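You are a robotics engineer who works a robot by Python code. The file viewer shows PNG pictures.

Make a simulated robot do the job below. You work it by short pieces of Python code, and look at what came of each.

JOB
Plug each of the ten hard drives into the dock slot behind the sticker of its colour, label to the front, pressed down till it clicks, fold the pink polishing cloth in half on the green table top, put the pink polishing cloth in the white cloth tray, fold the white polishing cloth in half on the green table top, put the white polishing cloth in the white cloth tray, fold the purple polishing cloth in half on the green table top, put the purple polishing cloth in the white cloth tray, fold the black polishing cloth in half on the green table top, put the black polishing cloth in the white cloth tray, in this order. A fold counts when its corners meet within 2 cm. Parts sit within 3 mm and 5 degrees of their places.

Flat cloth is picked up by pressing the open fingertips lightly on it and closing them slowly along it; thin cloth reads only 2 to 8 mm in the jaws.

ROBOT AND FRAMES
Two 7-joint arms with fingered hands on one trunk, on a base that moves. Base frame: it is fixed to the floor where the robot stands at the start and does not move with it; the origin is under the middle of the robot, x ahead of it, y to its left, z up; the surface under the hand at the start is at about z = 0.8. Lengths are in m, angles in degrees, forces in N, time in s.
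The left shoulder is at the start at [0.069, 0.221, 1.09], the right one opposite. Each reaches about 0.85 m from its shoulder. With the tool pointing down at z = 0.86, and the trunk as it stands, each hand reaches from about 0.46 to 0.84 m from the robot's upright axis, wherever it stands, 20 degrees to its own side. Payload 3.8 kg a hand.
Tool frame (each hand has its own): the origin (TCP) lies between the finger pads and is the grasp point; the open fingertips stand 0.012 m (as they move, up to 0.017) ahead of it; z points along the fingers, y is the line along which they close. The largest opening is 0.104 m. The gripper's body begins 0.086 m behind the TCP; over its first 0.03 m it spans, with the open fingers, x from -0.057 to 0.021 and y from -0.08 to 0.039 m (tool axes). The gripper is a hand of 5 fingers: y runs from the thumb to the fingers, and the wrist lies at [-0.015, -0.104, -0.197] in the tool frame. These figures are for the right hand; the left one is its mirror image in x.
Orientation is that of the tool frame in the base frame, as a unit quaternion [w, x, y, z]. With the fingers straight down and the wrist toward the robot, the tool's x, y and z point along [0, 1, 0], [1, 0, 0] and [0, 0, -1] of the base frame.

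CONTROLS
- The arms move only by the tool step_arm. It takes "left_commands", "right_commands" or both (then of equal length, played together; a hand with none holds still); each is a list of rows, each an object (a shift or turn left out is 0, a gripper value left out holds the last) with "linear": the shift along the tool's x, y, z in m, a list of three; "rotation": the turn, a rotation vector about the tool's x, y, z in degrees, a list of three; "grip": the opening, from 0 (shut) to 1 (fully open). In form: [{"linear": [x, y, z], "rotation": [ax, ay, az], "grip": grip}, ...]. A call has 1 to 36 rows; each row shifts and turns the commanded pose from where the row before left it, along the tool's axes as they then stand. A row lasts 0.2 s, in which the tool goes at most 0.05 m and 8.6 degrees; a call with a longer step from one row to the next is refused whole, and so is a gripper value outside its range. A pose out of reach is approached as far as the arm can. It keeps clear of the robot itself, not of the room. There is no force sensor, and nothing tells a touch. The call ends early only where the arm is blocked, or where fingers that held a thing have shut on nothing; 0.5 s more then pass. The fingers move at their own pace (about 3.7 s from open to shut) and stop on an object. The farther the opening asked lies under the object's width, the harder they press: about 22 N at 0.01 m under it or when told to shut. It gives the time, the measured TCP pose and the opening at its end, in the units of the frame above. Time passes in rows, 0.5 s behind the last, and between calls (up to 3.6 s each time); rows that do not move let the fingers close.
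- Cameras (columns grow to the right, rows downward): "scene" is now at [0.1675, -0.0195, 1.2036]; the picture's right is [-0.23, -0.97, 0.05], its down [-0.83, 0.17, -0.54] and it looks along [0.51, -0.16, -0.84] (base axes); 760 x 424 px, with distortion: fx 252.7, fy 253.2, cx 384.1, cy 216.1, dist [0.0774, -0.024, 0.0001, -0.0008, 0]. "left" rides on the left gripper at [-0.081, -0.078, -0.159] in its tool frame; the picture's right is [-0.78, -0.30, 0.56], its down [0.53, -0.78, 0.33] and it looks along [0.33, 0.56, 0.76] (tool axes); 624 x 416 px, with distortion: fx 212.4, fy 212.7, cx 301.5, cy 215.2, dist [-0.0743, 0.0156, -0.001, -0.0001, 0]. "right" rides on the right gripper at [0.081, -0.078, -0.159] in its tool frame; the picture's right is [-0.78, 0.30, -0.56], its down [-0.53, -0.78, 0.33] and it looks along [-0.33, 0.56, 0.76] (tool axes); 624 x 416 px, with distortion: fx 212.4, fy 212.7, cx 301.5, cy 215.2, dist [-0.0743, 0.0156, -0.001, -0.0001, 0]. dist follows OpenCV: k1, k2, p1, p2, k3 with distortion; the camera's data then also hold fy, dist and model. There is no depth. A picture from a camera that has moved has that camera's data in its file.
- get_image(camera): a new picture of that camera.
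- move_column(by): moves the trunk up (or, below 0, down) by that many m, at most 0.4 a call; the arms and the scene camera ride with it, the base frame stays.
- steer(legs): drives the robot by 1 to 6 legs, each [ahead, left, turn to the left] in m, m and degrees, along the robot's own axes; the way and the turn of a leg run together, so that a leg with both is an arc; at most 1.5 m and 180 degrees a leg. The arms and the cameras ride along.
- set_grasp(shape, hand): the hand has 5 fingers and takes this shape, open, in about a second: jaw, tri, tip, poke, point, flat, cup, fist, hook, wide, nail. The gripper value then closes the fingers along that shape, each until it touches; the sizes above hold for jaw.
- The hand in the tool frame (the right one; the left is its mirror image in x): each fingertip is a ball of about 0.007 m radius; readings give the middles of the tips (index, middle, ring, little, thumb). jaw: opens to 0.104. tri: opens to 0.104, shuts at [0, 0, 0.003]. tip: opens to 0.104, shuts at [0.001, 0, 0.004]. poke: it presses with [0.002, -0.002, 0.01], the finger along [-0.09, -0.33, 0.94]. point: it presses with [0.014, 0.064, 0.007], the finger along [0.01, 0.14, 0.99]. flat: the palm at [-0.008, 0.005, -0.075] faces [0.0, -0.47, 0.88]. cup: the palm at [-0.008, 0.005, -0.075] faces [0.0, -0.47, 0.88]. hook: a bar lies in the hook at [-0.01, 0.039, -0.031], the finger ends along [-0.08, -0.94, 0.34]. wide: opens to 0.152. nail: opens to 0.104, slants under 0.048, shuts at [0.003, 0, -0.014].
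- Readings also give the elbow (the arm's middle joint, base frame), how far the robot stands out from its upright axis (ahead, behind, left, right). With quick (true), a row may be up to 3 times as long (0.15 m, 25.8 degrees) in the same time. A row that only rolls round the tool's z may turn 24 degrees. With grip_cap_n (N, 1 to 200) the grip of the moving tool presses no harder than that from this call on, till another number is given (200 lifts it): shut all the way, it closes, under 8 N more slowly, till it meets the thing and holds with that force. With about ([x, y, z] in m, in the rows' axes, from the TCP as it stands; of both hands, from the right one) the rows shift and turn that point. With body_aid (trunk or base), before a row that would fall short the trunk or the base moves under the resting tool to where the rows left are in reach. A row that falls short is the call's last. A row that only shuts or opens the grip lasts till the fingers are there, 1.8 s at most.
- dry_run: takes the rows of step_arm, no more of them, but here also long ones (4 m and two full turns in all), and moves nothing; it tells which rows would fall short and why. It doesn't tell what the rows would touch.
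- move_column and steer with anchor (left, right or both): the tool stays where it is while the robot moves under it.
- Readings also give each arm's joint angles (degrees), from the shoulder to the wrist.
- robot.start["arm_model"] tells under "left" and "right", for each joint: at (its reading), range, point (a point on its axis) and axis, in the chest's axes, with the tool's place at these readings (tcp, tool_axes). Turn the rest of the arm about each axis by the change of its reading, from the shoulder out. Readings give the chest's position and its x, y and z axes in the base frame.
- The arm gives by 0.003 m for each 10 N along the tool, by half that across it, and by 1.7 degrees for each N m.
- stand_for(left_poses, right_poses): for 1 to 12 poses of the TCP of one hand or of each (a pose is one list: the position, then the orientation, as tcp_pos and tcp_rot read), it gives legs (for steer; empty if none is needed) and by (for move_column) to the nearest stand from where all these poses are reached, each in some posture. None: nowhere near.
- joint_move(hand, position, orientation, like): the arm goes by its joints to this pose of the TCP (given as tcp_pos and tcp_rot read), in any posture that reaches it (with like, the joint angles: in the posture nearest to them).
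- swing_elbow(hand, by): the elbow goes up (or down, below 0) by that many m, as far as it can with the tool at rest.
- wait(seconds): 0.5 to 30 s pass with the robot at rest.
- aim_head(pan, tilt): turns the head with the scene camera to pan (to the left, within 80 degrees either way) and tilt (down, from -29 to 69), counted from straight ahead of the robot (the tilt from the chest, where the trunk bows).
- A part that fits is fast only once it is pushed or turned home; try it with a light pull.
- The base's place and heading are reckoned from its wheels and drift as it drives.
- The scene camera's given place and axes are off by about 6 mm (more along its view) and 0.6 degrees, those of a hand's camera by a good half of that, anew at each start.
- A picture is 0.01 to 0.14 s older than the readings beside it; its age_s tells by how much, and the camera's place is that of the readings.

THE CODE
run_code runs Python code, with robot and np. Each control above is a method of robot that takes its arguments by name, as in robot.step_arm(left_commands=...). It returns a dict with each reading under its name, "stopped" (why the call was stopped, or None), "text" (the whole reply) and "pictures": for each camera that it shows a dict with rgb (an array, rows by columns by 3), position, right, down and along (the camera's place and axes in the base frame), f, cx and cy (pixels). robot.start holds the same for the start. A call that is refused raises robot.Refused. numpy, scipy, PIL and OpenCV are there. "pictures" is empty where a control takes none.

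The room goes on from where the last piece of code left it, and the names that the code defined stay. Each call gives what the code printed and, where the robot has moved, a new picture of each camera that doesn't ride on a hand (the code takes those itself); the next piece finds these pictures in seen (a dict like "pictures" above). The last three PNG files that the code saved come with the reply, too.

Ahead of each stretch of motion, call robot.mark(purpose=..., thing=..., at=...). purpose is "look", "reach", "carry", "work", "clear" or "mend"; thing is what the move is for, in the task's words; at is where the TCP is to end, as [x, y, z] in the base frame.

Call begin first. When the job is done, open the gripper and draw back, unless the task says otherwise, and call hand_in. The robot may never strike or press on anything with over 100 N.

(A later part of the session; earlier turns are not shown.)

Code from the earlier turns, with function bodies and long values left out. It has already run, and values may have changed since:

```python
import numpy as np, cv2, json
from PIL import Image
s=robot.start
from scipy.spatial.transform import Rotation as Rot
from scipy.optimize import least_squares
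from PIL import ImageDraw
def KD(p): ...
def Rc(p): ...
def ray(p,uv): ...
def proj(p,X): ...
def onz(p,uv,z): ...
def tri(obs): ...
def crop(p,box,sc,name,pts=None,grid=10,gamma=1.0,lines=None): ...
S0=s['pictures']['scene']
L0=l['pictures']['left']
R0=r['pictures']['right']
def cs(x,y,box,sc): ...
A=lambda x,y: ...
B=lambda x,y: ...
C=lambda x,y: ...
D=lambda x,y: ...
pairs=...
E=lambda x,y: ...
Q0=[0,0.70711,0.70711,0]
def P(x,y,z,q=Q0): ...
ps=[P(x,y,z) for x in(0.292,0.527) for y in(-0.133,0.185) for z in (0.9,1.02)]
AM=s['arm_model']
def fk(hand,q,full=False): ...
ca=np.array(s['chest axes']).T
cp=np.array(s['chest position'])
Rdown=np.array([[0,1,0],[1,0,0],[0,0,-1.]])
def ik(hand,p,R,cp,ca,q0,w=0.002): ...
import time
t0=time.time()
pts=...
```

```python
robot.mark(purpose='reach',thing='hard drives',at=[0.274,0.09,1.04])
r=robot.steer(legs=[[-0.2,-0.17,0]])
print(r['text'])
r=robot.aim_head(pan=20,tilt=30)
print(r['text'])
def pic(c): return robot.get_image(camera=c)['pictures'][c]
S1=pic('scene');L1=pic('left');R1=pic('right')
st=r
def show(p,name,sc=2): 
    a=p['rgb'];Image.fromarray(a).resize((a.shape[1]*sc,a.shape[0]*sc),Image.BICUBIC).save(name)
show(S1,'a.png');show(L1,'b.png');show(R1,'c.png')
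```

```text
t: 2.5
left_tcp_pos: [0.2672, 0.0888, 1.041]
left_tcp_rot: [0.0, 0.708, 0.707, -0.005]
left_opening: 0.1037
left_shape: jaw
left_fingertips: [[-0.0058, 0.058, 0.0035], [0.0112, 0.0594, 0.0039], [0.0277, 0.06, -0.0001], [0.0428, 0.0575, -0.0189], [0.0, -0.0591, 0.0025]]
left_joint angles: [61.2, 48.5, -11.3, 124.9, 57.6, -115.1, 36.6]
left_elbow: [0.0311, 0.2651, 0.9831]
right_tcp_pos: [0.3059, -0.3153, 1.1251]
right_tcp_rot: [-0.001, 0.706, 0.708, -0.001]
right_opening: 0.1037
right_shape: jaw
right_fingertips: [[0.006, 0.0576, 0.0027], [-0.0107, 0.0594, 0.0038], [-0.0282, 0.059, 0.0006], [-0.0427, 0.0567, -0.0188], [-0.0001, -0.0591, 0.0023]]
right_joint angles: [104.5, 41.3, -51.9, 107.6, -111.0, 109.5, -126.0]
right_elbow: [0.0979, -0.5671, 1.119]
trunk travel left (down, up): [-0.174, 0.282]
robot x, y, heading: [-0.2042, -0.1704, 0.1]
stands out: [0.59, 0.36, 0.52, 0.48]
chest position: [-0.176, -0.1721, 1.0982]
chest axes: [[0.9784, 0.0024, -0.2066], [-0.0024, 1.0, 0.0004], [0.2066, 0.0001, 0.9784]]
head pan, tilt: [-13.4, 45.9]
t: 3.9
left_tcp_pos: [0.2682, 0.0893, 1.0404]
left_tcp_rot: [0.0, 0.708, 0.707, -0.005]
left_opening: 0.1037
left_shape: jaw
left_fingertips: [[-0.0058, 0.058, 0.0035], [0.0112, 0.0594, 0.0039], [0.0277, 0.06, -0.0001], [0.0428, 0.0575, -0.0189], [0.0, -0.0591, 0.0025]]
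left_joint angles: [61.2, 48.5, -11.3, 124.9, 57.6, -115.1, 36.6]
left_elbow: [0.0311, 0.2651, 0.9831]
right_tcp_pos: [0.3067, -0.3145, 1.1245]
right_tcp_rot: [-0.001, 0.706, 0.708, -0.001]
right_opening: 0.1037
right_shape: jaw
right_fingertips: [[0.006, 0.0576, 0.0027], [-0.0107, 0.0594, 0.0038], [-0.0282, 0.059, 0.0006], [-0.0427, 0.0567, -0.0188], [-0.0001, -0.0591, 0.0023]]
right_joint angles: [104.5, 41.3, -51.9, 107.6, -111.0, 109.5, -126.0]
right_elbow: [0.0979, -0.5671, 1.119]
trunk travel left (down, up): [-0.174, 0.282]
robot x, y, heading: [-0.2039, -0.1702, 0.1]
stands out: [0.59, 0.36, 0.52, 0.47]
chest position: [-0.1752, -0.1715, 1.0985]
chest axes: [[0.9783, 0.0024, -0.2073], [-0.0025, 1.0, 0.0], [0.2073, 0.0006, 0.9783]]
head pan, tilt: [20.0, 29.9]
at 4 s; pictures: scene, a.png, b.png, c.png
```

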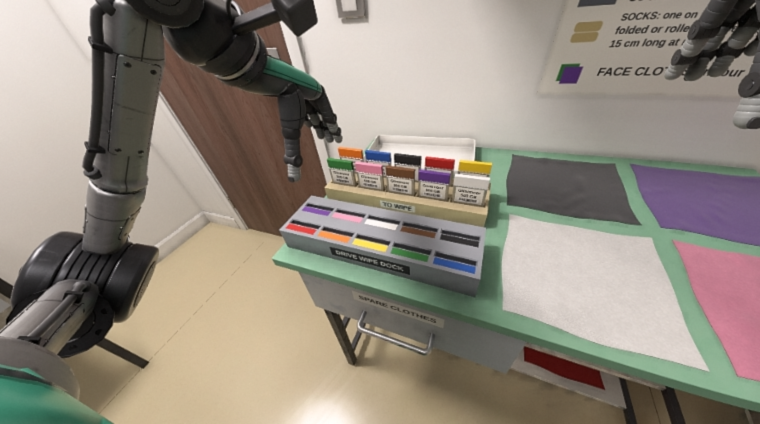

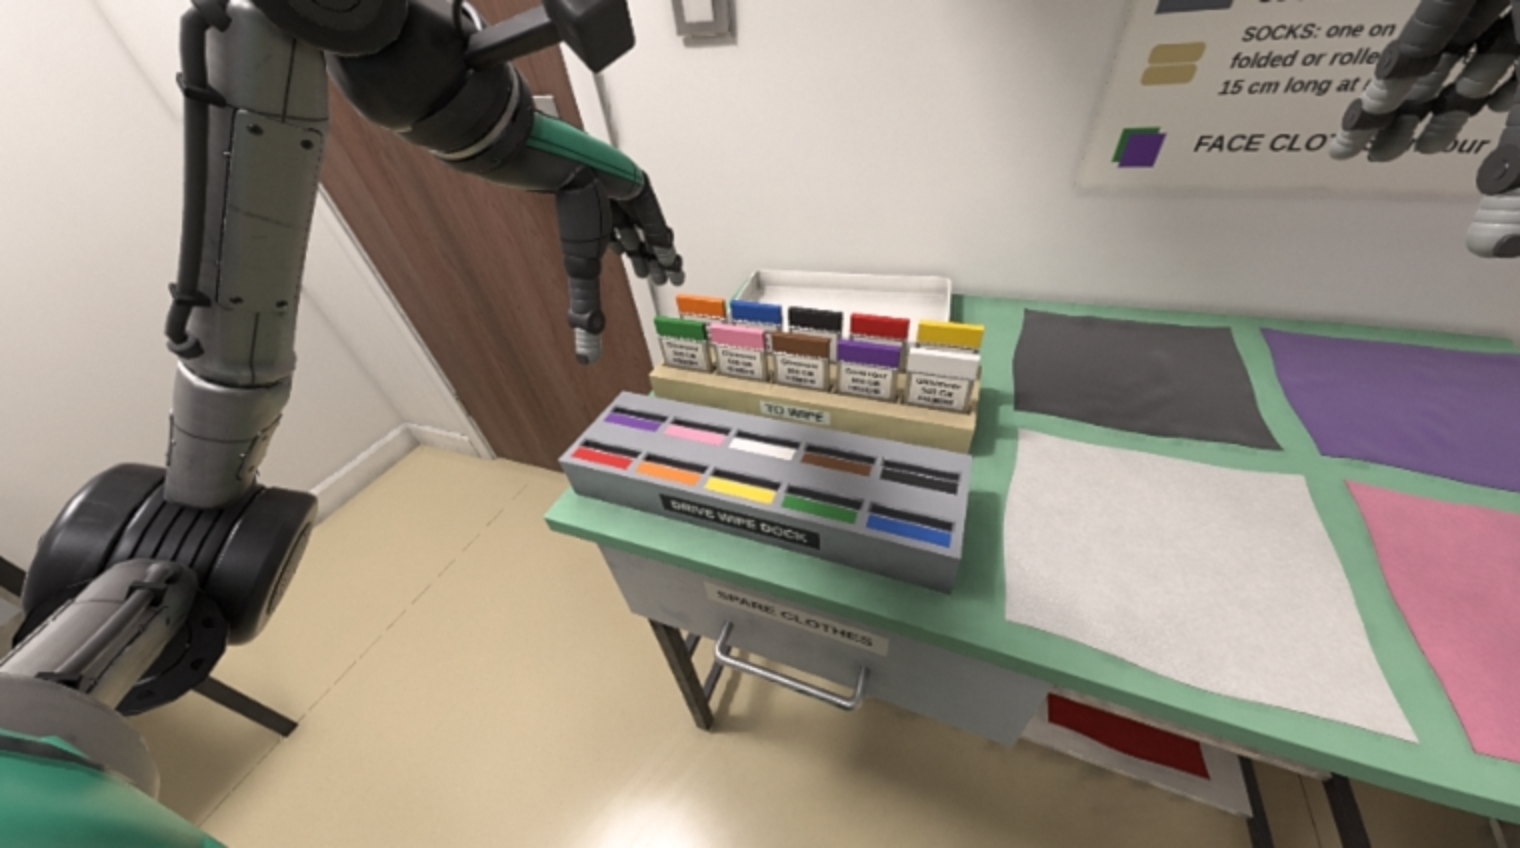

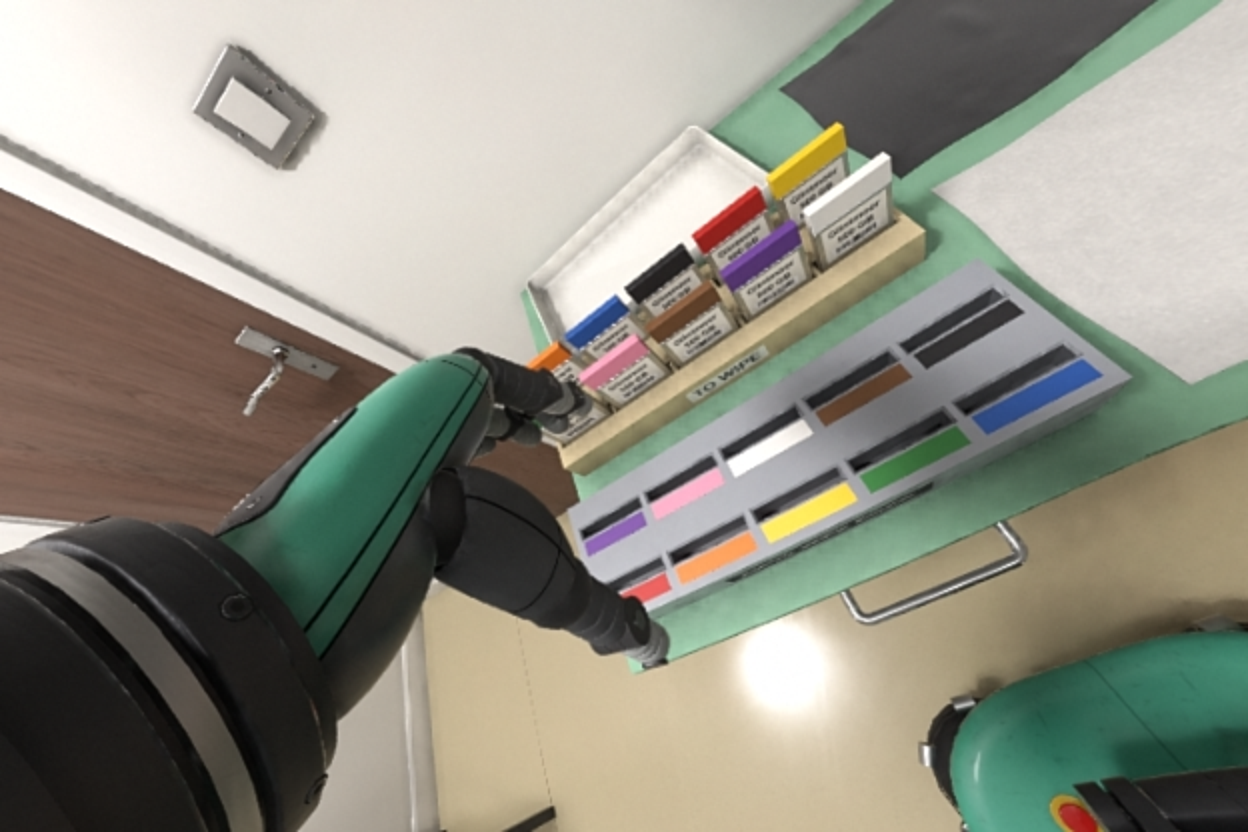

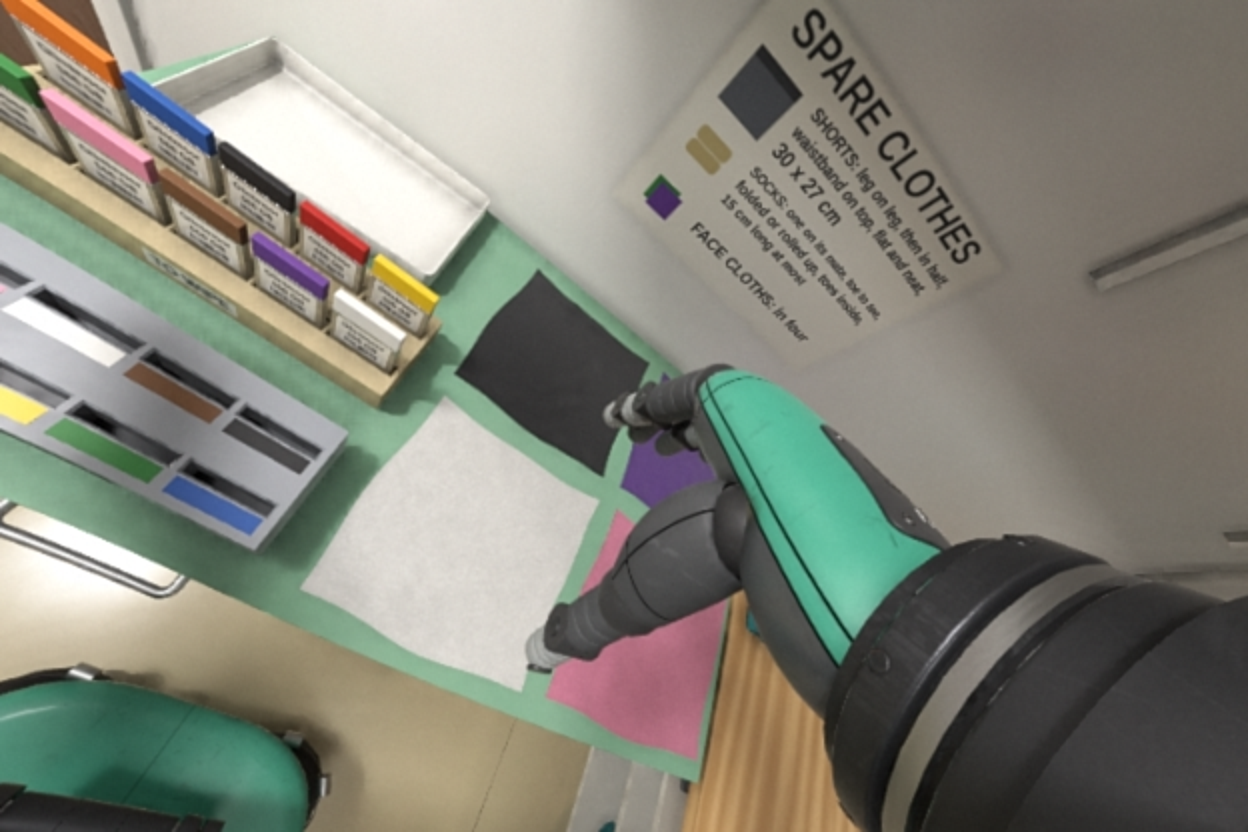

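```python
from scipy.ndimage import map_coordinates, gaussian_filter
def samp(img,uv):
    uv=np.asarray(uv);sh=uv.shape[:-1];u=uv.reshape(-1,2)
    return np.stack([map_coordinates(img[...,c],[u[:,1],u[:,0]],order=3,mode='nearest',prefilter=False) for c in range(3)],-1).reshape(sh+(3,))
from scipy.ndimage import spline_filter
def prep(p):
    if '_f' not in p:
        a=p['rgb'].astype(float); p['_f']=np.stack([spline_filter(a[...,c],3) for c in range(3)],-1)
    return p['_f']
def corr(p,c):
    # c: 3 shift (cam axes, m), 3 rotvec (rad)
    R=Rc(p); q=dict(p); R2=R@Rot.from_rotvec(c[3:]).as_matrix()
    q['position']=np.array(p['position'])+R@c[:3]; q['right'],q['down'],q['along']=R2.T
    return q
def wmove(p,t,rv=(0,0,0),about=None):
    q=dict(p);Rw=Rot.from_rotvec(rv).as_matrix();o=np.array(p['position']) if about is None else np.array(about)
    q['position']=Rw@(np.array(p['position'])-o)+o+t
    for k in('right','down','along'):q[k]=Rw@np.array(p[k])
    return q
def fproj(p,X):
    Xc=(X-p['position'])@Rc(p);x=Xc[:,0]/Xc[:,2];y=Xc[:,1]/Xc[:,2];k1,k2,p1,p2,k3=p['dist'];r2=x*x+y*y
    g=1+k1*r2+k2*r2*r2
    return np.c_[p['f']*(x*g+2*p1*x*y+p2*(r2+2*x*x))+p['cx'],p['fy']*(y*g+p1*(r2+2*y*y)+2*p2*x*y)+p['cy']]
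def findedges(p,X,T,rad=2.0,minc=12):
    # X points, T tangents (3D); returns mask, edge pixel, normal
    img=prep(p);uv=fproj(p,X);t=fproj(p,X+T*1e-3)-uv;t/=np.linalg.norm(t,axis=1)[:,None];n=np.c_[-t[:,1],t[:,0]]
    ss=np.arange(-rad-.5,rad+.51,0.125)
    prof=sum(samp(img,uv[:,None]+ss[None,:,None]*n[:,None]+k*t[:,None]) for k in(-1,0,1))/3
    g=np.linalg.norm(prof[:,8:]-prof[:,:-8],axis=2);sc=ss[4:-4]
    i=g.argmax(1);ok=(i>0)&(i<g.shape[1]-1)&(g.max(1)>minc);i=np.clip(i,1,g.shape[1]-2);a=np.arange(len(i))
    den=g[a,i-1]-2*g[a,i]+g[a,i+1];d=sc[i]+0.125*0.5*(g[a,i-1]-g[a,i+1])/np.where(den==0,-1,den)
    H,W=p['rgb'].shape[:2]
    Xc=(X-p['position'])@Rc(p)
    ok&=(uv[:,0]>4)&(uv[:,0]<W-5)&(uv[:,1]>4)&(uv[:,1]<H-5)&(Xc[:,2]>0.02)&(np.hypot(Xc[:,0],Xc[:,1])<2*Xc[:,2])
    return ok,uv+d[:,None]*n,n
# dock model: g=[x,y,z,yaw,py,px,sw,sh,front,back,half]; origin between sticker rows' centres
def dockT(g,loc):
    c,s_=np.cos(g[3]),np.sin(g[3]);loc=np.array(loc,float)
    return loc@np.array([[c,s_,0],[-s_,c,0],[0,0,1]])+g[:3]
def dockpts(g):
    X=[];T=[];py,px,sw,sh,fr,bk,hf=g[4:11]
    for i in(-.5,.5):
        for j in range(-2,3):
            cx,cy=i*px,j*py
            for a in np.linspace(-.4,.4,6): X.append([cx-sh/2,cy+a*sw,0]);T.append([0,1,0])
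            for a in np.linspace(-.4,.4,3): X.append([cx+sh/2,cy+a*sw,0]);T.append([0,1,0])
            for sg in(-1,1):
                for a in(-.2,0.1): X.append([cx+a*sh,cy+sg*sw/2,0]);T.append([1,0,0])
    for a in np.linspace(-.95,.95,16):
        X.append([fr,a*hf,0]);T.append([0,1,0]);X.append([bk,a*hf,0]);T.append([0,1,0])
    for a in np.linspace(.1,.9,6):
        for sg in(-1,1):X.append([fr+a*(bk-fr),sg*hf,0]);T.append([1,0,0])
    return dockT(g,X),dockT(np.r_[0,0,0,g[3]],T)
def dockcorners(g):
    py,px,sw,sh,fr,bk,hf=g[4:11]
    return dockT(g,[[fr,hf,0],[fr,-hf,0],[bk,-hf,0],[bk,hf,0]])
g0=np.array([0.303,0.026,0.86,-0.012,0.0795,0.06,0.07,0.015,-0.048,0.078,0.2])
# hand-picked dock corners FL FR BR BL
man={'S0':[A(17,641),A(1354,343),A(1238,58),A(121,240)],
'S1':[E(558,459),E(961,560),E(972,455),E(622,392)],
'L1':[None,E(1132,377),E(979,260),E(566,511)],
'R1':[None,E(255,550),E(349,431),None],
'L0':[None,None,None,C(315,1150)],'R0':[None,None,D(997,1220),None]}
V={'S0':S0,'L0':L0,'R0':R0,'S1':S1,'L1':L1,'R1':R1}
for k in V:
    print(k,[None if m is None else (np.array(m)-u).round(1).tolist() for m,u in zip(man[k],fproj(V[k],dockcorners(g0)))])
```

```text
S0 [[-0.8, -2.4], [2.6, -3.7], [2.8, -2.1], [-2.5, -0.1]]
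L0 [None, None, None, [-1.1, 0.7]]
R0 [None, None, [-1.4, -0.8], None]
S1 [[-1.4, -1.8], [3.9, 0.7], [3.4, -0.7], [-1.9, -0.9]]
L1 [None, [7.2, 1.1], [7.7, 1.8], [0.2, 2.7]]
R1 [None, [1.0, 2.7], [-1.0, 4.3], None]
at 4 s; pictures: none, as the robot has not moved
```

```python
camof={'S':0,'L':1,'R':2}
def unpack(x):
    return x[:11],x[11:29].reshape(3,6),x[29:32]
def cam(k,x):
    g,m,b=unpack(x);p=corr(V[k],m[camof[k[0]]])
    if k[1]=='0':p=wmove(p,[b[0],b[1],0],[0,0,b[2]],about=[0,0,0])
    return p
sig=np.r_[[.02,.02,.02,.05,.003,.004,.003,.003,.01,.01,.01],[.004,.004,.006,.007,.007,.007],[.004]*3,[.005]*3,[.004]*3,[.005]*3,[.005,.005,.008]]
x0=np.r_[g0,np.zeros(21)]
def res_man(x):
    r=[(x-x0)/sig]
    for k in V:
        uv=fproj(cam(k,x),dockcorners(x[:11]))
        for m,u in zip(man[k],uv):
            if m is not None:r.append((np.array(m)-u)/0.5)
    return np.concatenate(r)
sol=least_squares(res_man,x0,x_scale=sig);x=sol.x;print(x.round(4),sol.cost)
for k in V:prep(V[k])
for it,rad in enumerate((3,2,1.5,1.2,1.2)):
    X,T=dockpts(x[:11]);ob={k:findedges(cam(k,x),X,T,rad) for k in V}
    def res(x,parts=False):
        X,T=dockpts(x[:11]);r=[(x-x0)/sig]
        for k in V:
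            ok,e,n=ob[k];r.append(((fproj(cam(k,x),X[ok])-e[ok])*n[ok]).sum(1)/0.4)
        return r if parts else np.concatenate(r)
    def rob(x):
        r=res(x);n=len(x);d=r[n:];return np.r_[r[:n],np.sign(d)*np.sqrt(np.log1p(d*d))]
    sol=least_squares(rob,x,x_scale=sig);x=sol.x
    print([ (k,len(q),round(float(np.median(abs(q)))*.4,2)) for k,q in zip(V,res(x,True)[1:])])
g,m,b=unpack(x);print(g.round(4));print(m.round(4));print(b.round(4))
X,T=dockpts(g)
crop(V['L1'],(270,110,590,330),4,'a.png',pts=fproj(cam('L1',x),X))
crop(V['S0'],(130,190,490,370),4,'b.png',pts=fproj(cam('S0',x),X))
```

```text
[ 2.988e-01  2.490e-02  8.548e-01 -1.720e-02  7.950e-02  6.000e-02
  7.000e-02  1.500e-02 -4.720e-02  7.620e-02  2.039e-01 -5.000e-04
  1.600e-03  4.200e-03 -1.370e-02 -3.000e-04  6.700e-03 -1.400e-03
  1.800e-03  2.100e-03  1.000e-04  4.100e-03 -1.600e-03  4.100e-03
  8.000e-04 -3.800e-03 -1.100e-03  4.000e-04 -2.700e-03 -4.000e-03
 -1.200e-03 -6.000e-04] 10.258283805461538
[('S0', 173, 0.08), ('L0', 41, 0.12), ('R0', 47, 0.12), ('S1', 164, 0.08), ('L1', 165, 0.11), ('R1', 92, 0.1)]
[('S0', 173, 0.08), ('L0', 43, 0.1), ('R0', 47, 0.09), ('S1', 174, 0.08), ('L1', 165, 0.1), ('R1', 91, 0.1)]
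[('S0', 168, 0.08), ('L0', 39, 0.12), ('R0', 43, 0.08), ('S1', 173, 0.08), ('L1', 161, 0.09), ('R1', 89, 0.1)]
[('S0', 170, 0.09), ('L0', 46, 0.18), ('R0', 44, 0.07), ('S1', 174, 0.08), ('L1', 162, 0.09), ('R1', 91, 0.11)]
[('S0', 170, 0.09), ('L0', 46, 0.17), ('R0', 44, 0.07), ('S1', 173, 0.08), ('L1', 161, 0.09), ('R1', 90, 0.1)]
[ 0.2991  0.0269  0.8521 -0.0156  0.0803  0.0603  0.0703  0.0173 -0.0471
  0.0779  0.2049]
[[ 0.0027  0.0026  0.006  -0.0152 -0.0073  0.0072]
 [ 0.0039  0.0008  0.0025 -0.0057 -0.0084 -0.0001]
 [ 0.0043  0.0003 -0.0047  0.0012  0.0013 -0.0025]]
[-0.0022  0.0004 -0.0004]
at 4 s; pictures: a.png, b.png
```

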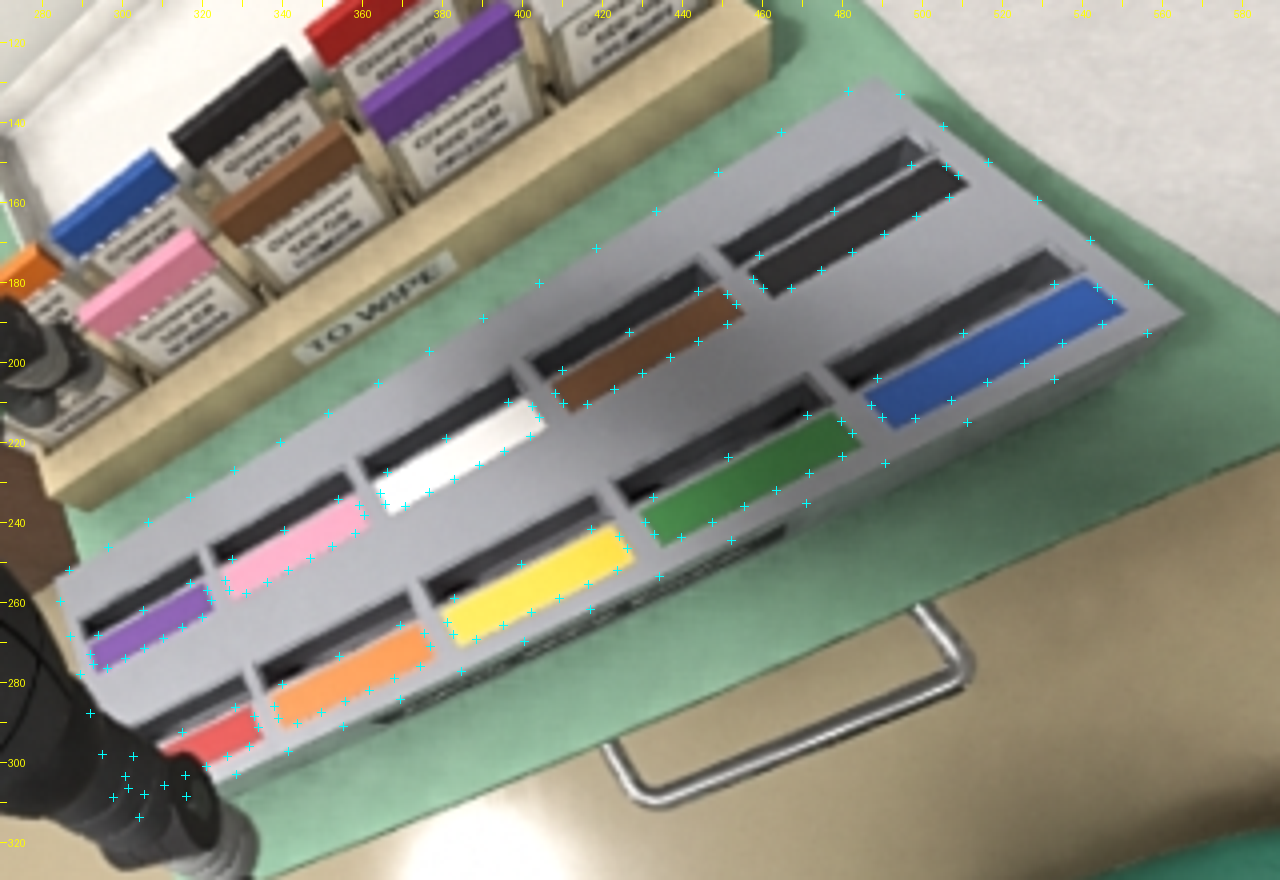

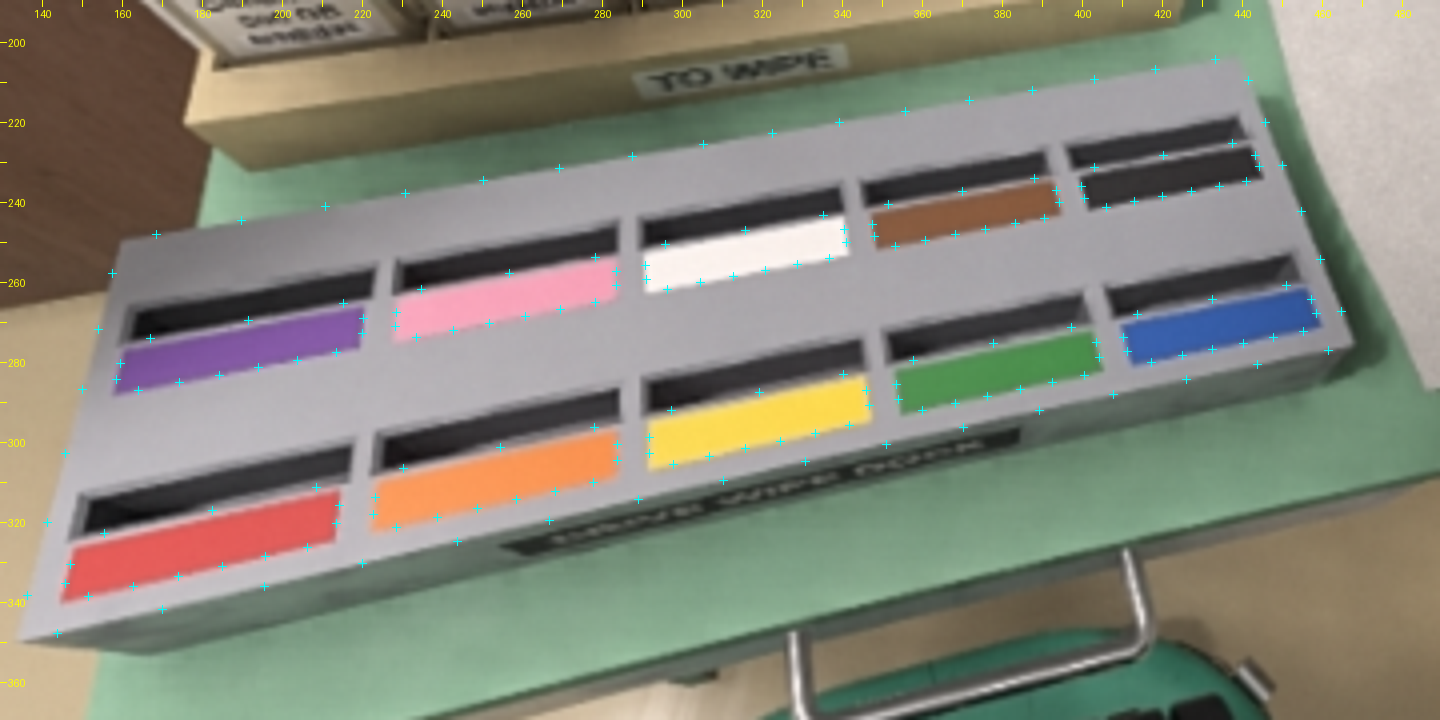

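```python
def rect(p,o,ex,ey,w,h,res):
    # image columns along ex, rows along ey
    a=(np.arange(int(w/res))+.5)*res;b=(np.arange(int(h/res))+.5)*res
    X=np.array(o)+a[None,:,None]*np.array(ex)+b[:,None,None]*np.array(ey)
    uv=fproj(p,X.reshape(-1,3)).reshape(len(b),len(a),2).astype(np.float32)
    return cv2.remap(p['rgb'],uv[...,0],uv[...,1],cv2.INTER_CUBIC)
ex=dockT(np.r_[0,0,0,g[3]],[0,-1,0]);ey=dockT(np.r_[0,0,0,g[3]],[-1,0,0])
ims=[]
for k,y0 in(('L0',0.21),('R0',-0.03),('S0',0.21),('L1',-0.03)):
    a=rect(cam(k,x),dockT(g,[0.07,y0,0]),ex,ey,0.18,0.055,0.00015)
    im=Image.fromarray(a);d=ImageDraw.Draw(im)
    for xx in np.arange(0.02,0.07,0.005):
        Y=(0.07-xx)/0.00015;d.line([0,Y,12,Y],fill='cyan');d.text((14,Y-5),'%.3f'%xx,fill='cyan')
    for yy in np.arange(-0.2,0.21,0.01):
        X_=(y0-yy)/0.00015;d.line([X_,0,X_,10],fill='cyan');d.text((X_-10,12),'%.2f'%yy,fill='cyan')
    ims.append(np.array(im))
Image.fromarray(np.vstack(ims)).save('a.png')
```

```text
at 4 s; pictures: a.png
```

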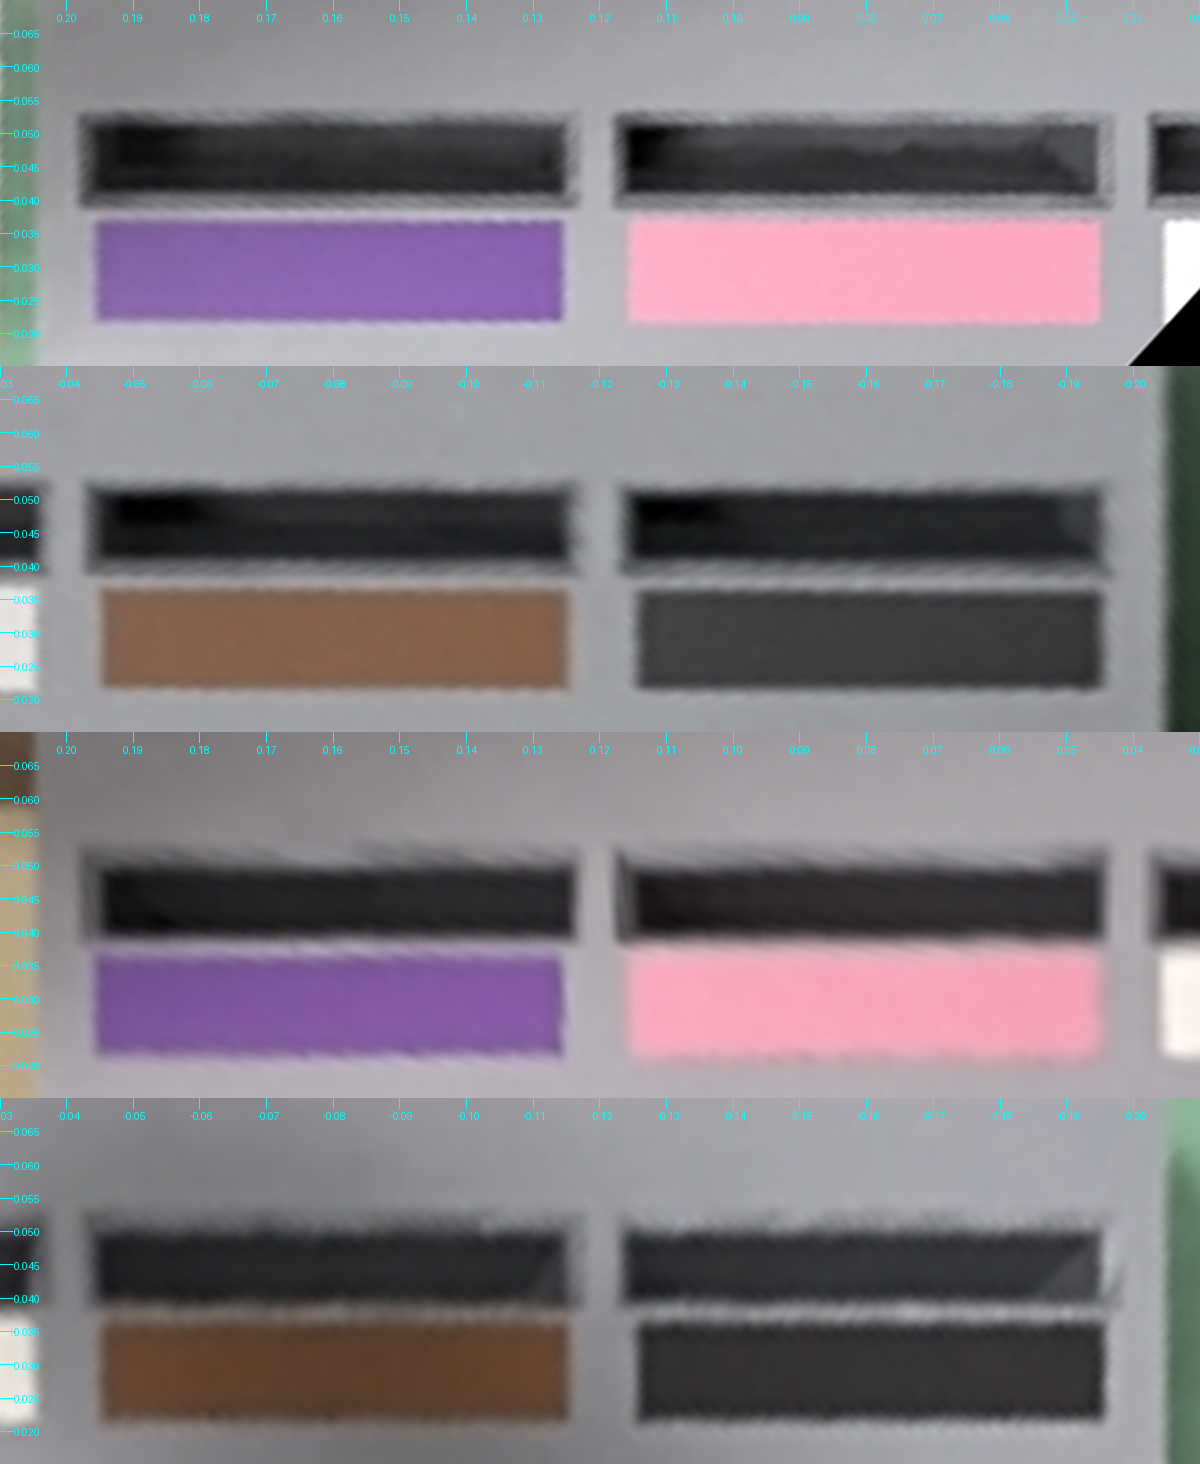

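```python
def rz(a):return Rot.from_rotvec([0,0,a]).as_matrix()
def dockloc():
    X=[];T=[]
    for cx in(-.03,.03):
        for j in range(-2,3):
            cy=j*.08
            for a in np.linspace(-.03,.03,7): X.append([cx-.0240,cy+a,0]);T.append([0,1,0])
            for sg in(-1,1):
                for a in(-.020,-.0165,-.013): X.append([cx+a,cy+sg*.035,0]);T.append([1,0,0])
    for a in np.linspace(-.195,.195,20):
        X.append([-.0622,a,0]);T.append([0,1,0]);X.append([.0622,a,0]);T.append([0,1,0])
    for a in np.linspace(-.05,.05,6):
        for sg in(-1,1):X.append([a,sg*.204,0]);T.append([1,0,0])
    return np.array(X,float),np.array(T,float)
DKX,DKT=dockloc()
DW,DT,DH,CH=0.070,0.0097,0.100,0.018
def boxedges(ch=CH,full=False,n=7):
    # origin: centre of top face; x thickness, y width, z up. returns X,T,n1,n2
    L=[];hx,hy=DT/2,DW/2
    for sx in(-1,1):
        for a in np.linspace(-.85,.85,n):L.append(([sx*hx,a*hy,0],[0,1,0],[sx,0,0],[0,0,1]))
        for sy in(-1,1):
            for a in(.3,.5,.7):L.append(([sx*hx,sy*hy,-a*ch],[0,0,1],[sx,0,0],[0,sy,0]))
    for sy in(-1,1):
        for a in(-.3,0,.3):L.append(([a*hx,sy*hy,0],[1,0,0],[0,sy,0],[0,0,1]))
    for a in np.linspace(-.85,.85,n):L.append(([-hx,a*hy,-ch],[0,1,0],[-1,0,0],[-1,0,0]))
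    return [np.array(q,float) for q in zip(*L)]
def occl(o,X,boxes):
    hid=np.zeros(len(X),bool)
    for c,R in boxes:
        ol=(o-c)@R;d=(X-o)@R;lo=np.array([-DT/2-.001,-DW/2-.002,-DH]);hi=np.array([DT/2+.001,DW/2+.002,.002])
        with np.errstate(all='ignore'):
            t1=(lo-ol)/d;t2=(hi-ol)/d
        a=np.minimum(t1,t2).max(1);b_=np.maximum(t1,t2).min(1)
        hid|=(a<b_)&(a<1)&(b_>0)
    return hid
CV={k:cam(k,x) for k in V}
names={'front':['green','pink','brown','purple','white'],'back':['orange','blue','black','red','yellow']}
man2={'green BR':[('S0',B(354,331)),('L0',C(366,765))],'pink BR':[('S0',B(655,294)),('L0',C(633,620)),('R0',D(388,560))],
'white BR':[('S0',B(1421,201)),('R0',D(1151,946))],'white BL':[('S0',B(1212,224)),('R0',D(955,850))],
'yellow BR':[('S0',B(1370,83)),('R0',D(1229,782))],'red BL':[('S0',B(941,130)),('L0',C(790,292)),('R0',D(835,563))],
'blue BR':[('S0',B(655,160)),('L0',C(488,481)),('R0',D(558,400))],'orange BR':[('S0',B(380,185)),('L0',C(263,618))],
'rack FL':[('S0',B(181,603)),('L0',C(237,995)),('S1',E(650,372))],'rack FR':[('S0',B(1439,418)),('R0',D(1074,1046)),('L1',E(925,230))],
'dock FR bottom':[('S0',A(1322,380)),('S1',E(948,593))],'rack FR bot':[('S0',B(1424,480)),('L1',E(924,258)),('R1',E(378,408))],
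'white cloth BL':[('S0',E(879,338)),('R0',D(1227,939)),('L1',E(931,189)),('R1',E(445,397)),('S1',E(1019,429))],
'table FL':[('S0',E(296,783)),('S1',E(545,517))],
'tray BR':[('S0',E(722,151)),('R0',E(527,358)),('L1',E(696,126)),('S1',E(951,278))],'tray BL':[('S0',E(431,184)),('R0',E(283,200)),('S1',E(755,269)),('L0',E(664,290))],
'tray FR':[('R0',E(470,479)),('L0',E(1110,143))],'tray FL':[('R0',E(149,309)),('L0',E(752,404))]}
for k,o in man2.items():
    X,e=tri([(CV[a],b_) for a,b_ in o]);print(k,X.round(4),[q.tolist() for q in e])
```

```text
green BR [0.4707 0.1505 0.9068] [[0.1, -0.1], [-0.0, 0.2]]
pink BR [0.4706 0.0696 0.9068] [[0.2, 0.1], [-0.3, -0.4], [-0.4, 0.1]]
white BR [ 0.4659 -0.1712  0.908 ] [[-0.1, 0.0], [0.1, 0.1]]
white BL [ 0.4674 -0.1007  0.9094] [[-0.2, 0.0], [0.1, 0.1]]
yellow BR [ 0.5255 -0.1714  0.9082] [[-0.0, 0.0], [0.0, 0.0]]
red BL [ 0.529  -0.0221  0.9076] [[0.0, -0.1], [0.7, 0.6], [0.2, -0.5]]
blue BR [0.5309 0.0689 0.906 ] [[0.2, 0.1], [0.0, -0.0], [-0.2, -0.1]]
orange BR [0.5314 0.1486 0.9068] [[0.1, -0.1], [-0.0, 0.1]]
rack FL [0.4359 0.2274 0.8407] [[-0.2, -0.8], [0.4, -0.3], [-0.4, 0.4]]
rack FR [ 0.4305 -0.1803  0.8368] [[0.1, -0.1], [-0.1, -0.0], [-0.0, 0.1]]
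dock FR bottom [ 0.2483 -0.1775  0.8035] [[-1.2, 1.7], [1.6, -0.9]]
rack FR bot [ 0.431  -0.181   0.7985] [[-0.2, -0.3], [0.1, 0.0], [-0.0, 0.2]]
white cloth BL [ 0.4913 -0.2333  0.797 ] [[-0.5, 0.1], [0.3, 0.3], [0.3, 0.8], [0.1, -0.5], [0.4, -0.2]]
table FL [0.2178 0.2452 0.7966] [[0.7, -0.4], [-0.3, -0.0]]
tray BR [ 0.7885 -0.1233  0.8335] [[-0.3, 0.0], [0.3, 0.4], [-0.5, -0.4], [-0.1, 0.4]]
tray BL [0.7704 0.2024 0.8339] [[0.3, -0.8], [-1.0, -0.5], [0.5, 0.3], [-0.2, 0.6]]
tray FR [ 0.6068 -0.1346  0.831 ] [[0.2, -0.8], [1.3, 0.5]]
tray FL [0.5872 0.1897 0.8302] [[-0.2, 0.6], [-0.5, -0.4]]
at 4 s; pictures: none, as the robot has not moved
```

```python
def robust(d): return np.sign(d)*np.sqrt(np.log1p(d*d))
def dockW(d,loc): return np.array(loc,float)@rz(d[3]).T+d[:3]
y=np.r_[dockT(g,[0.0154,0,0]),g[3],x[11:]]
sy=np.r_[.02,.02,.02,.05,sig[11:]];y0=np.r_[y[:4],np.zeros(21)]
def cam2(k,y): return cam(k,np.r_[np.zeros(11),y[4:]])
for it in range(3):
    ob={k:findedges(cam2(k,y),dockW(y,DKX),DKT@rz(y[3]).T,1.2) for k in V}
    def res(y):
        X=dockW(y,DKX);r=[(y-y0)/sy]
        for k in V:
            ok,e,n=ob[k];r.append(robust(((fproj(cam2(k,y),X[ok])-e[ok])*n[ok]).sum(1)/0.3))
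        return np.concatenate(r)
    sol=least_squares(res,y,x_scale=sy);y=sol.x
print(y[:4].round(4),y[4:22].reshape(3,6).round(4),y[22:].round(4))
print('sd',np.sqrt(np.diag(np.linalg.inv(sol.jac.T@sol.jac))).round(4))
CV={k:cam2(k,y) for k in V};DK=y[:4].copy()
DR={}
for row,xx in(('front',0.4635),('back',0.524)):
    for j,nm in enumerate(names[row]):
        yy=0.185-0.0802*j; DR[nm]=np.array([xx+0.0156*(yy-0.025),yy-(0.001 if row=='back' else 0),0.9072,0,0,-0.0156])
def RR(d):return Rot.from_rotvec(d[3:6]).as_matrix()
def fitdrive(nm,views,d,others,ch=CH,rads=(2,1.5,1.0),fitch=False,sd=(.005,.005,.003,.01,.04,.03)):
    d0=d.copy();d=np.r_[d,ch];sd=np.r_[sd,0.005 if fitch else 1e-6];d0=d.copy()
    for rad in rads:
        X,T,n1,n2=boxedges(d[6]);R=RR(d);W=X@R.T+d[:3];ob=[]
        for p in views:
            v=p['position']-W;v/=np.linalg.norm(v,axis=1)[:,None]
            a=(v*(n1@R.T)).sum(1);b_=(v*(n2@R.T)).sum(1)
            vis=(np.maximum(a,b_)>0.05)&~occl(p['position'],W,others)
            ok,e,n=findedges(p,W,T@R.T,rad);ob.append((ok&vis,e,n))
        def res(d):
            W=boxedges(d[6])[0]@RR(d).T+d[:3];r=[(d-d0)/sd]
            for p,(ok,e,n) in zip(views,ob):
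                if ok.any():r.append(robust(((fproj(p,W[ok])-e[ok])*n[ok]).sum(1)/0.4))
            return np.concatenate(r)
        sol=least_squares(res,d,x_scale=sd);d=sol.x
    return d,len(sol.fun),np.median(abs(sol.fun))
for nm in DR:
    d,n,md=fitdrive(nm,list(CV.values()),DR[nm],[(DR[o][:3],RR(DR[o])) for o in DR if o!=nm],ch=0.02,fitch=True,rads=(2.5,1.5,1.0))
    DR[nm]=d[:6];print(nm,d[:3].round(4),np.degrees(d[3:6]).round(1),round(d[6],4),n,round(md,2))
```

```text
[ 0.3129  0.0261  0.8535 -0.0154] [[ 0.0026  0.0025  0.006  -0.0159 -0.0074  0.0073]
 [ 0.0046  0.0009  0.0017 -0.0072 -0.0085  0.0004]
 [ 0.0032  0.0007 -0.0054  0.001   0.0015 -0.0035]] [-0.0031 -0.0002 -0.0002]
sd [0.0006 0.0015 0.0021 0.0021 0.0012 0.0018 0.0014 0.001  0.0016 0.0015
 0.001  0.0017 0.0017 0.0016 0.0013 0.0018 0.0022 0.0014 0.0014 0.002
 0.0025 0.0018 0.0003 0.0004 0.0006]
green [0.4656 0.184  0.9073] [-0.6  0.4 -1.3] 0.0215 138 0.47
pink [0.4644 0.104  0.9075] [-0.1 -0.6 -1.1] 0.0272 188 0.35
brown [0.4629 0.0237 0.9074] [-0.3  0.6 -1. ] 0.0216 185 0.45
purple [ 0.4614 -0.0558  0.9078] [ 0.4  0.3 -0.5] 0.0214 177 0.42
white [ 0.4603 -0.1358  0.908 ] [-0.5 -2.4 -1.3] 0.0239 171 0.26
orange [0.5256 0.183  0.9073] [-0.5  0.7 -1.2] 0.0212 163 0.41
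blue [0.5245 0.1029 0.9071] [-0.2  1.1 -1.3] 0.0211 200 0.34
black [0.5231 0.0229 0.9071] [-0.   0.9 -1. ] 0.0209 197 0.38
red [ 0.5217 -0.0569  0.9073] [ 0.2  0.8 -0.8] 0.0209 191 0.32
yellow [ 0.5203 -0.1367  0.9078] [-0.6 -2.2 -1.3] 0.0274 170 0.38
at 4 s; pictures: none, as the robot has not moved
```

```python
def q2R(q): return Rot.from_quat([q[1],q[2],q[3],q[0]]).as_matrix()
def R2q(R):
    q=Rot.from_matrix(R).as_quat();return [float(q[3]),float(q[0]),float(q[1]),float(q[2])]
def meas(h,r=None):
    r=r or st;return np.array(r[h+'_tcp_pos']),q2R(r[h+'_tcp_rot'])
CMD={h:meas(h) for h in('left','right')}
def path(p0,R0,wps,R1=None,v=0.22,a=0.6,rad=0.03,vend=None,n=None):
    """rounded polyline p0->wps; returns list of (p,R) per 0.2 s row"""
    P_=[np.array(p0,float)]+[np.array(w,float) for w in wps];pts=[P_[0]]
    rads=rad if np.ndim(rad) else [rad]*len(P_)
    for i in range(1,len(P_)-1):
        u=P_[i-1]-P_[i];w=P_[i+1]-P_[i];lu,lw=np.linalg.norm(u),np.linalg.norm(w)
        if min(lu,lw)<1e-6: continue
        ru=min(rads[i-1],lu*(0.95 if i==1 else .5));rw=min(rads[i-1],lw*(0.95 if i==len(P_)-2 else .5))
        A_=P_[i]+u/lu*ru;B_=P_[i]+w/lw*rw
        for t in np.linspace(0,1,15):pts.append((1-t)**2*A_+2*t*(1-t)*P_[i]+t*t*B_)
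    pts.append(P_[-1]);pts=np.array(pts);S=np.r_[0,np.cumsum(np.linalg.norm(np.diff(pts,axis=0),axis=1))];Lg=S[-1]
    R1=R0 if R1 is None else R1;rv=Rot.from_matrix(R0.T@R1).as_rotvec()
    if Lg<1e-6:
        N=n or max(1,int(np.ceil(np.degrees(np.linalg.norm(rv))/6)));fr=np.arange(1,N+1)/N;ss=fr*0
    else:
        sg=np.linspace(0,Lg,400);sm=(sg[1:]+sg[:-1])/2
        vv=np.minimum(v,np.minimum(np.sqrt(2*a*sm),np.sqrt(2*a*(Lg-sm))));tt=np.r_[0,np.cumsum(np.diff(sg)/vv)]
        N=n or max(1,int(np.ceil(tt[-1]/0.2)),int(np.ceil(np.degrees(np.linalg.norm(rv))/6)))
        ss=np.interp(np.arange(1,N+1)/N*tt[-1],tt,sg);fr=ss/Lg
    return [(np.array([np.interp(s_,S,pts[:,k]) for k in range(3)]),R0@Rot.from_rotvec(rv*f).as_matrix()) for s_,f in zip(ss,fr)]
def torows(h,poses):
    p,R=CMD[h];rows=[]
    for q in poses:
        row={'linear':(R.T@(q[0]-p)).tolist(),'rotation':np.degrees(Rot.from_matrix(R.T@q[1]).as_rotvec()).tolist()}
        if len(q)>2 and q[2] is not None:row['grip']=float(q[2])
        rows.append(row);p,R=q[0],q[1]
    return rows
def run(left=None,right=None,quiet=False,**kw):
    global st
    args={}
    for h,ps in(('left',left),('right',right)):
        if ps:args[h+'_commands']=torows(h,ps)
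    st=robot.step_arm(**args,**kw)
    for h,ps in(('left',left),('right',right)):
        if ps:
            CMD[h]=(ps[-1][0].copy(),ps[-1][1].copy());p,R=meas(h)
            if not quiet:print(h,'t',st['t'],'at',p,'meas-cmd mm',((p-CMD[h][0])*1e3).round(1),'deg',np.degrees(Rot.from_matrix(R@CMD[h][1].T).as_rotvec()).round(1),'open',st[h+'_opening'],'q',st[h+'_joint angles'])
    if st['stopped']:print('STOPPED',st['stopped'])
    return st
def wg(ps,g_,i=0):
    ps=list(ps);ps[i]=(ps[i][0],ps[i][1],g_);return ps
def hold(h,g_=None,n=1,at=None):
    p,R=at or CMD[h];return [(p.copy(),R.copy(),g_) for _ in range(n)]
RD=rz(-0.016)@Rdown
def grasp_pt(nm): return DR[nm][:3]+RD@np.array([-0.004,0,0.013])
tgt=grasp_pt('purple')+[0,0,0.04]
ps=wg(path(*CMD['left'],[tgt+[0,0,0.04],tgt],RD,rad=0.05),0.30)
print(len(ps));print(robot.dry_run(left_commands=torows('left',ps))['text'])
robot.mark(purpose='reach',thing='purple hard drive',at=tgt.tolist())
run(left=ps)
print(st['text'])
S2=pic('scene');L2=pic('left');R2=pic('right')
show(L2,'a.png');crop(S2,(280,60,560,300),5,'b.png');crop(R2,(0,0,300,240),4,'c.png')
```

```text
9
every row is in reach
left fingertips at the last pose, as now bent (base frame): [[0.519, -0.067, 0.933], [0.52, -0.05, 0.932], [0.521, -0.033, 0.936], [0.518, -0.018, 0.955], [0.402, -0.059, 0.934]]
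left t 6.2 at [ 0.4606 -0.06    0.9351] meas-cmd mm [-0.7 -0.2  0.3] deg [0.  0.2 0.3] open 0.0312 q [78.4, 23.5, -47.7, 83.1, 37.2, -88.5, 38.1]
t: 6.2
left_tcp_pos: [0.4606, -0.06, 0.9351]
left_tcp_rot: [-0.001, 0.711, 0.703, -0.001]
left_opening: 0.0312
left_shape: jaw
left_fingertips: [[-0.0059, 0.0218, 0.0039], [0.0108, 0.0231, 0.0035], [0.0272, 0.023, -0.0004], [0.0424, 0.0245, -0.0125], [0.0001, -0.0241, 0.0029]]
left_joint angles: [78.4, 23.5, -47.7, 83.1, 37.2, -88.5, 38.1]
left_elbow: [0.125, 0.147, 0.9979]
right_tcp_pos: [0.3067, -0.3146, 1.1246]
right_tcp_rot: [-0.001, 0.706, 0.708, -0.001]
right_opening: 0.1037
right_shape: jaw
right_fingertips: [[0.006, 0.0576, 0.0027], [-0.0107, 0.0594, 0.0038], [-0.0282, 0.059, 0.0006], [-0.0427, 0.0567, -0.0188], [-0.0001, -0.0591, 0.0023]]
right_joint angles: [104.6, 41.3, -51.9, 107.5, -110.9, 109.6, -126.0]
right_elbow: [0.099, -0.5669, 1.1191]
left joints allow a turn about the tool's z of: [90.0, -90.0]
trunk travel left (down, up): [-0.174, 0.282]
robot x, y, heading: [-0.204, -0.1702, 0.1]
stands out: [0.73, 0.36, 0.4, 0.47]
chest position: [-0.175, -0.1716, 1.0981]
chest axes: [[0.9782, 0.0024, -0.2079], [-0.0024, 1.0, 0.0001], [0.2079, 0.0004, 0.9782]]
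head pan, tilt: [20.0, 29.9]
at 6 s; pictures: scene, a.png, b.png, c.png
```

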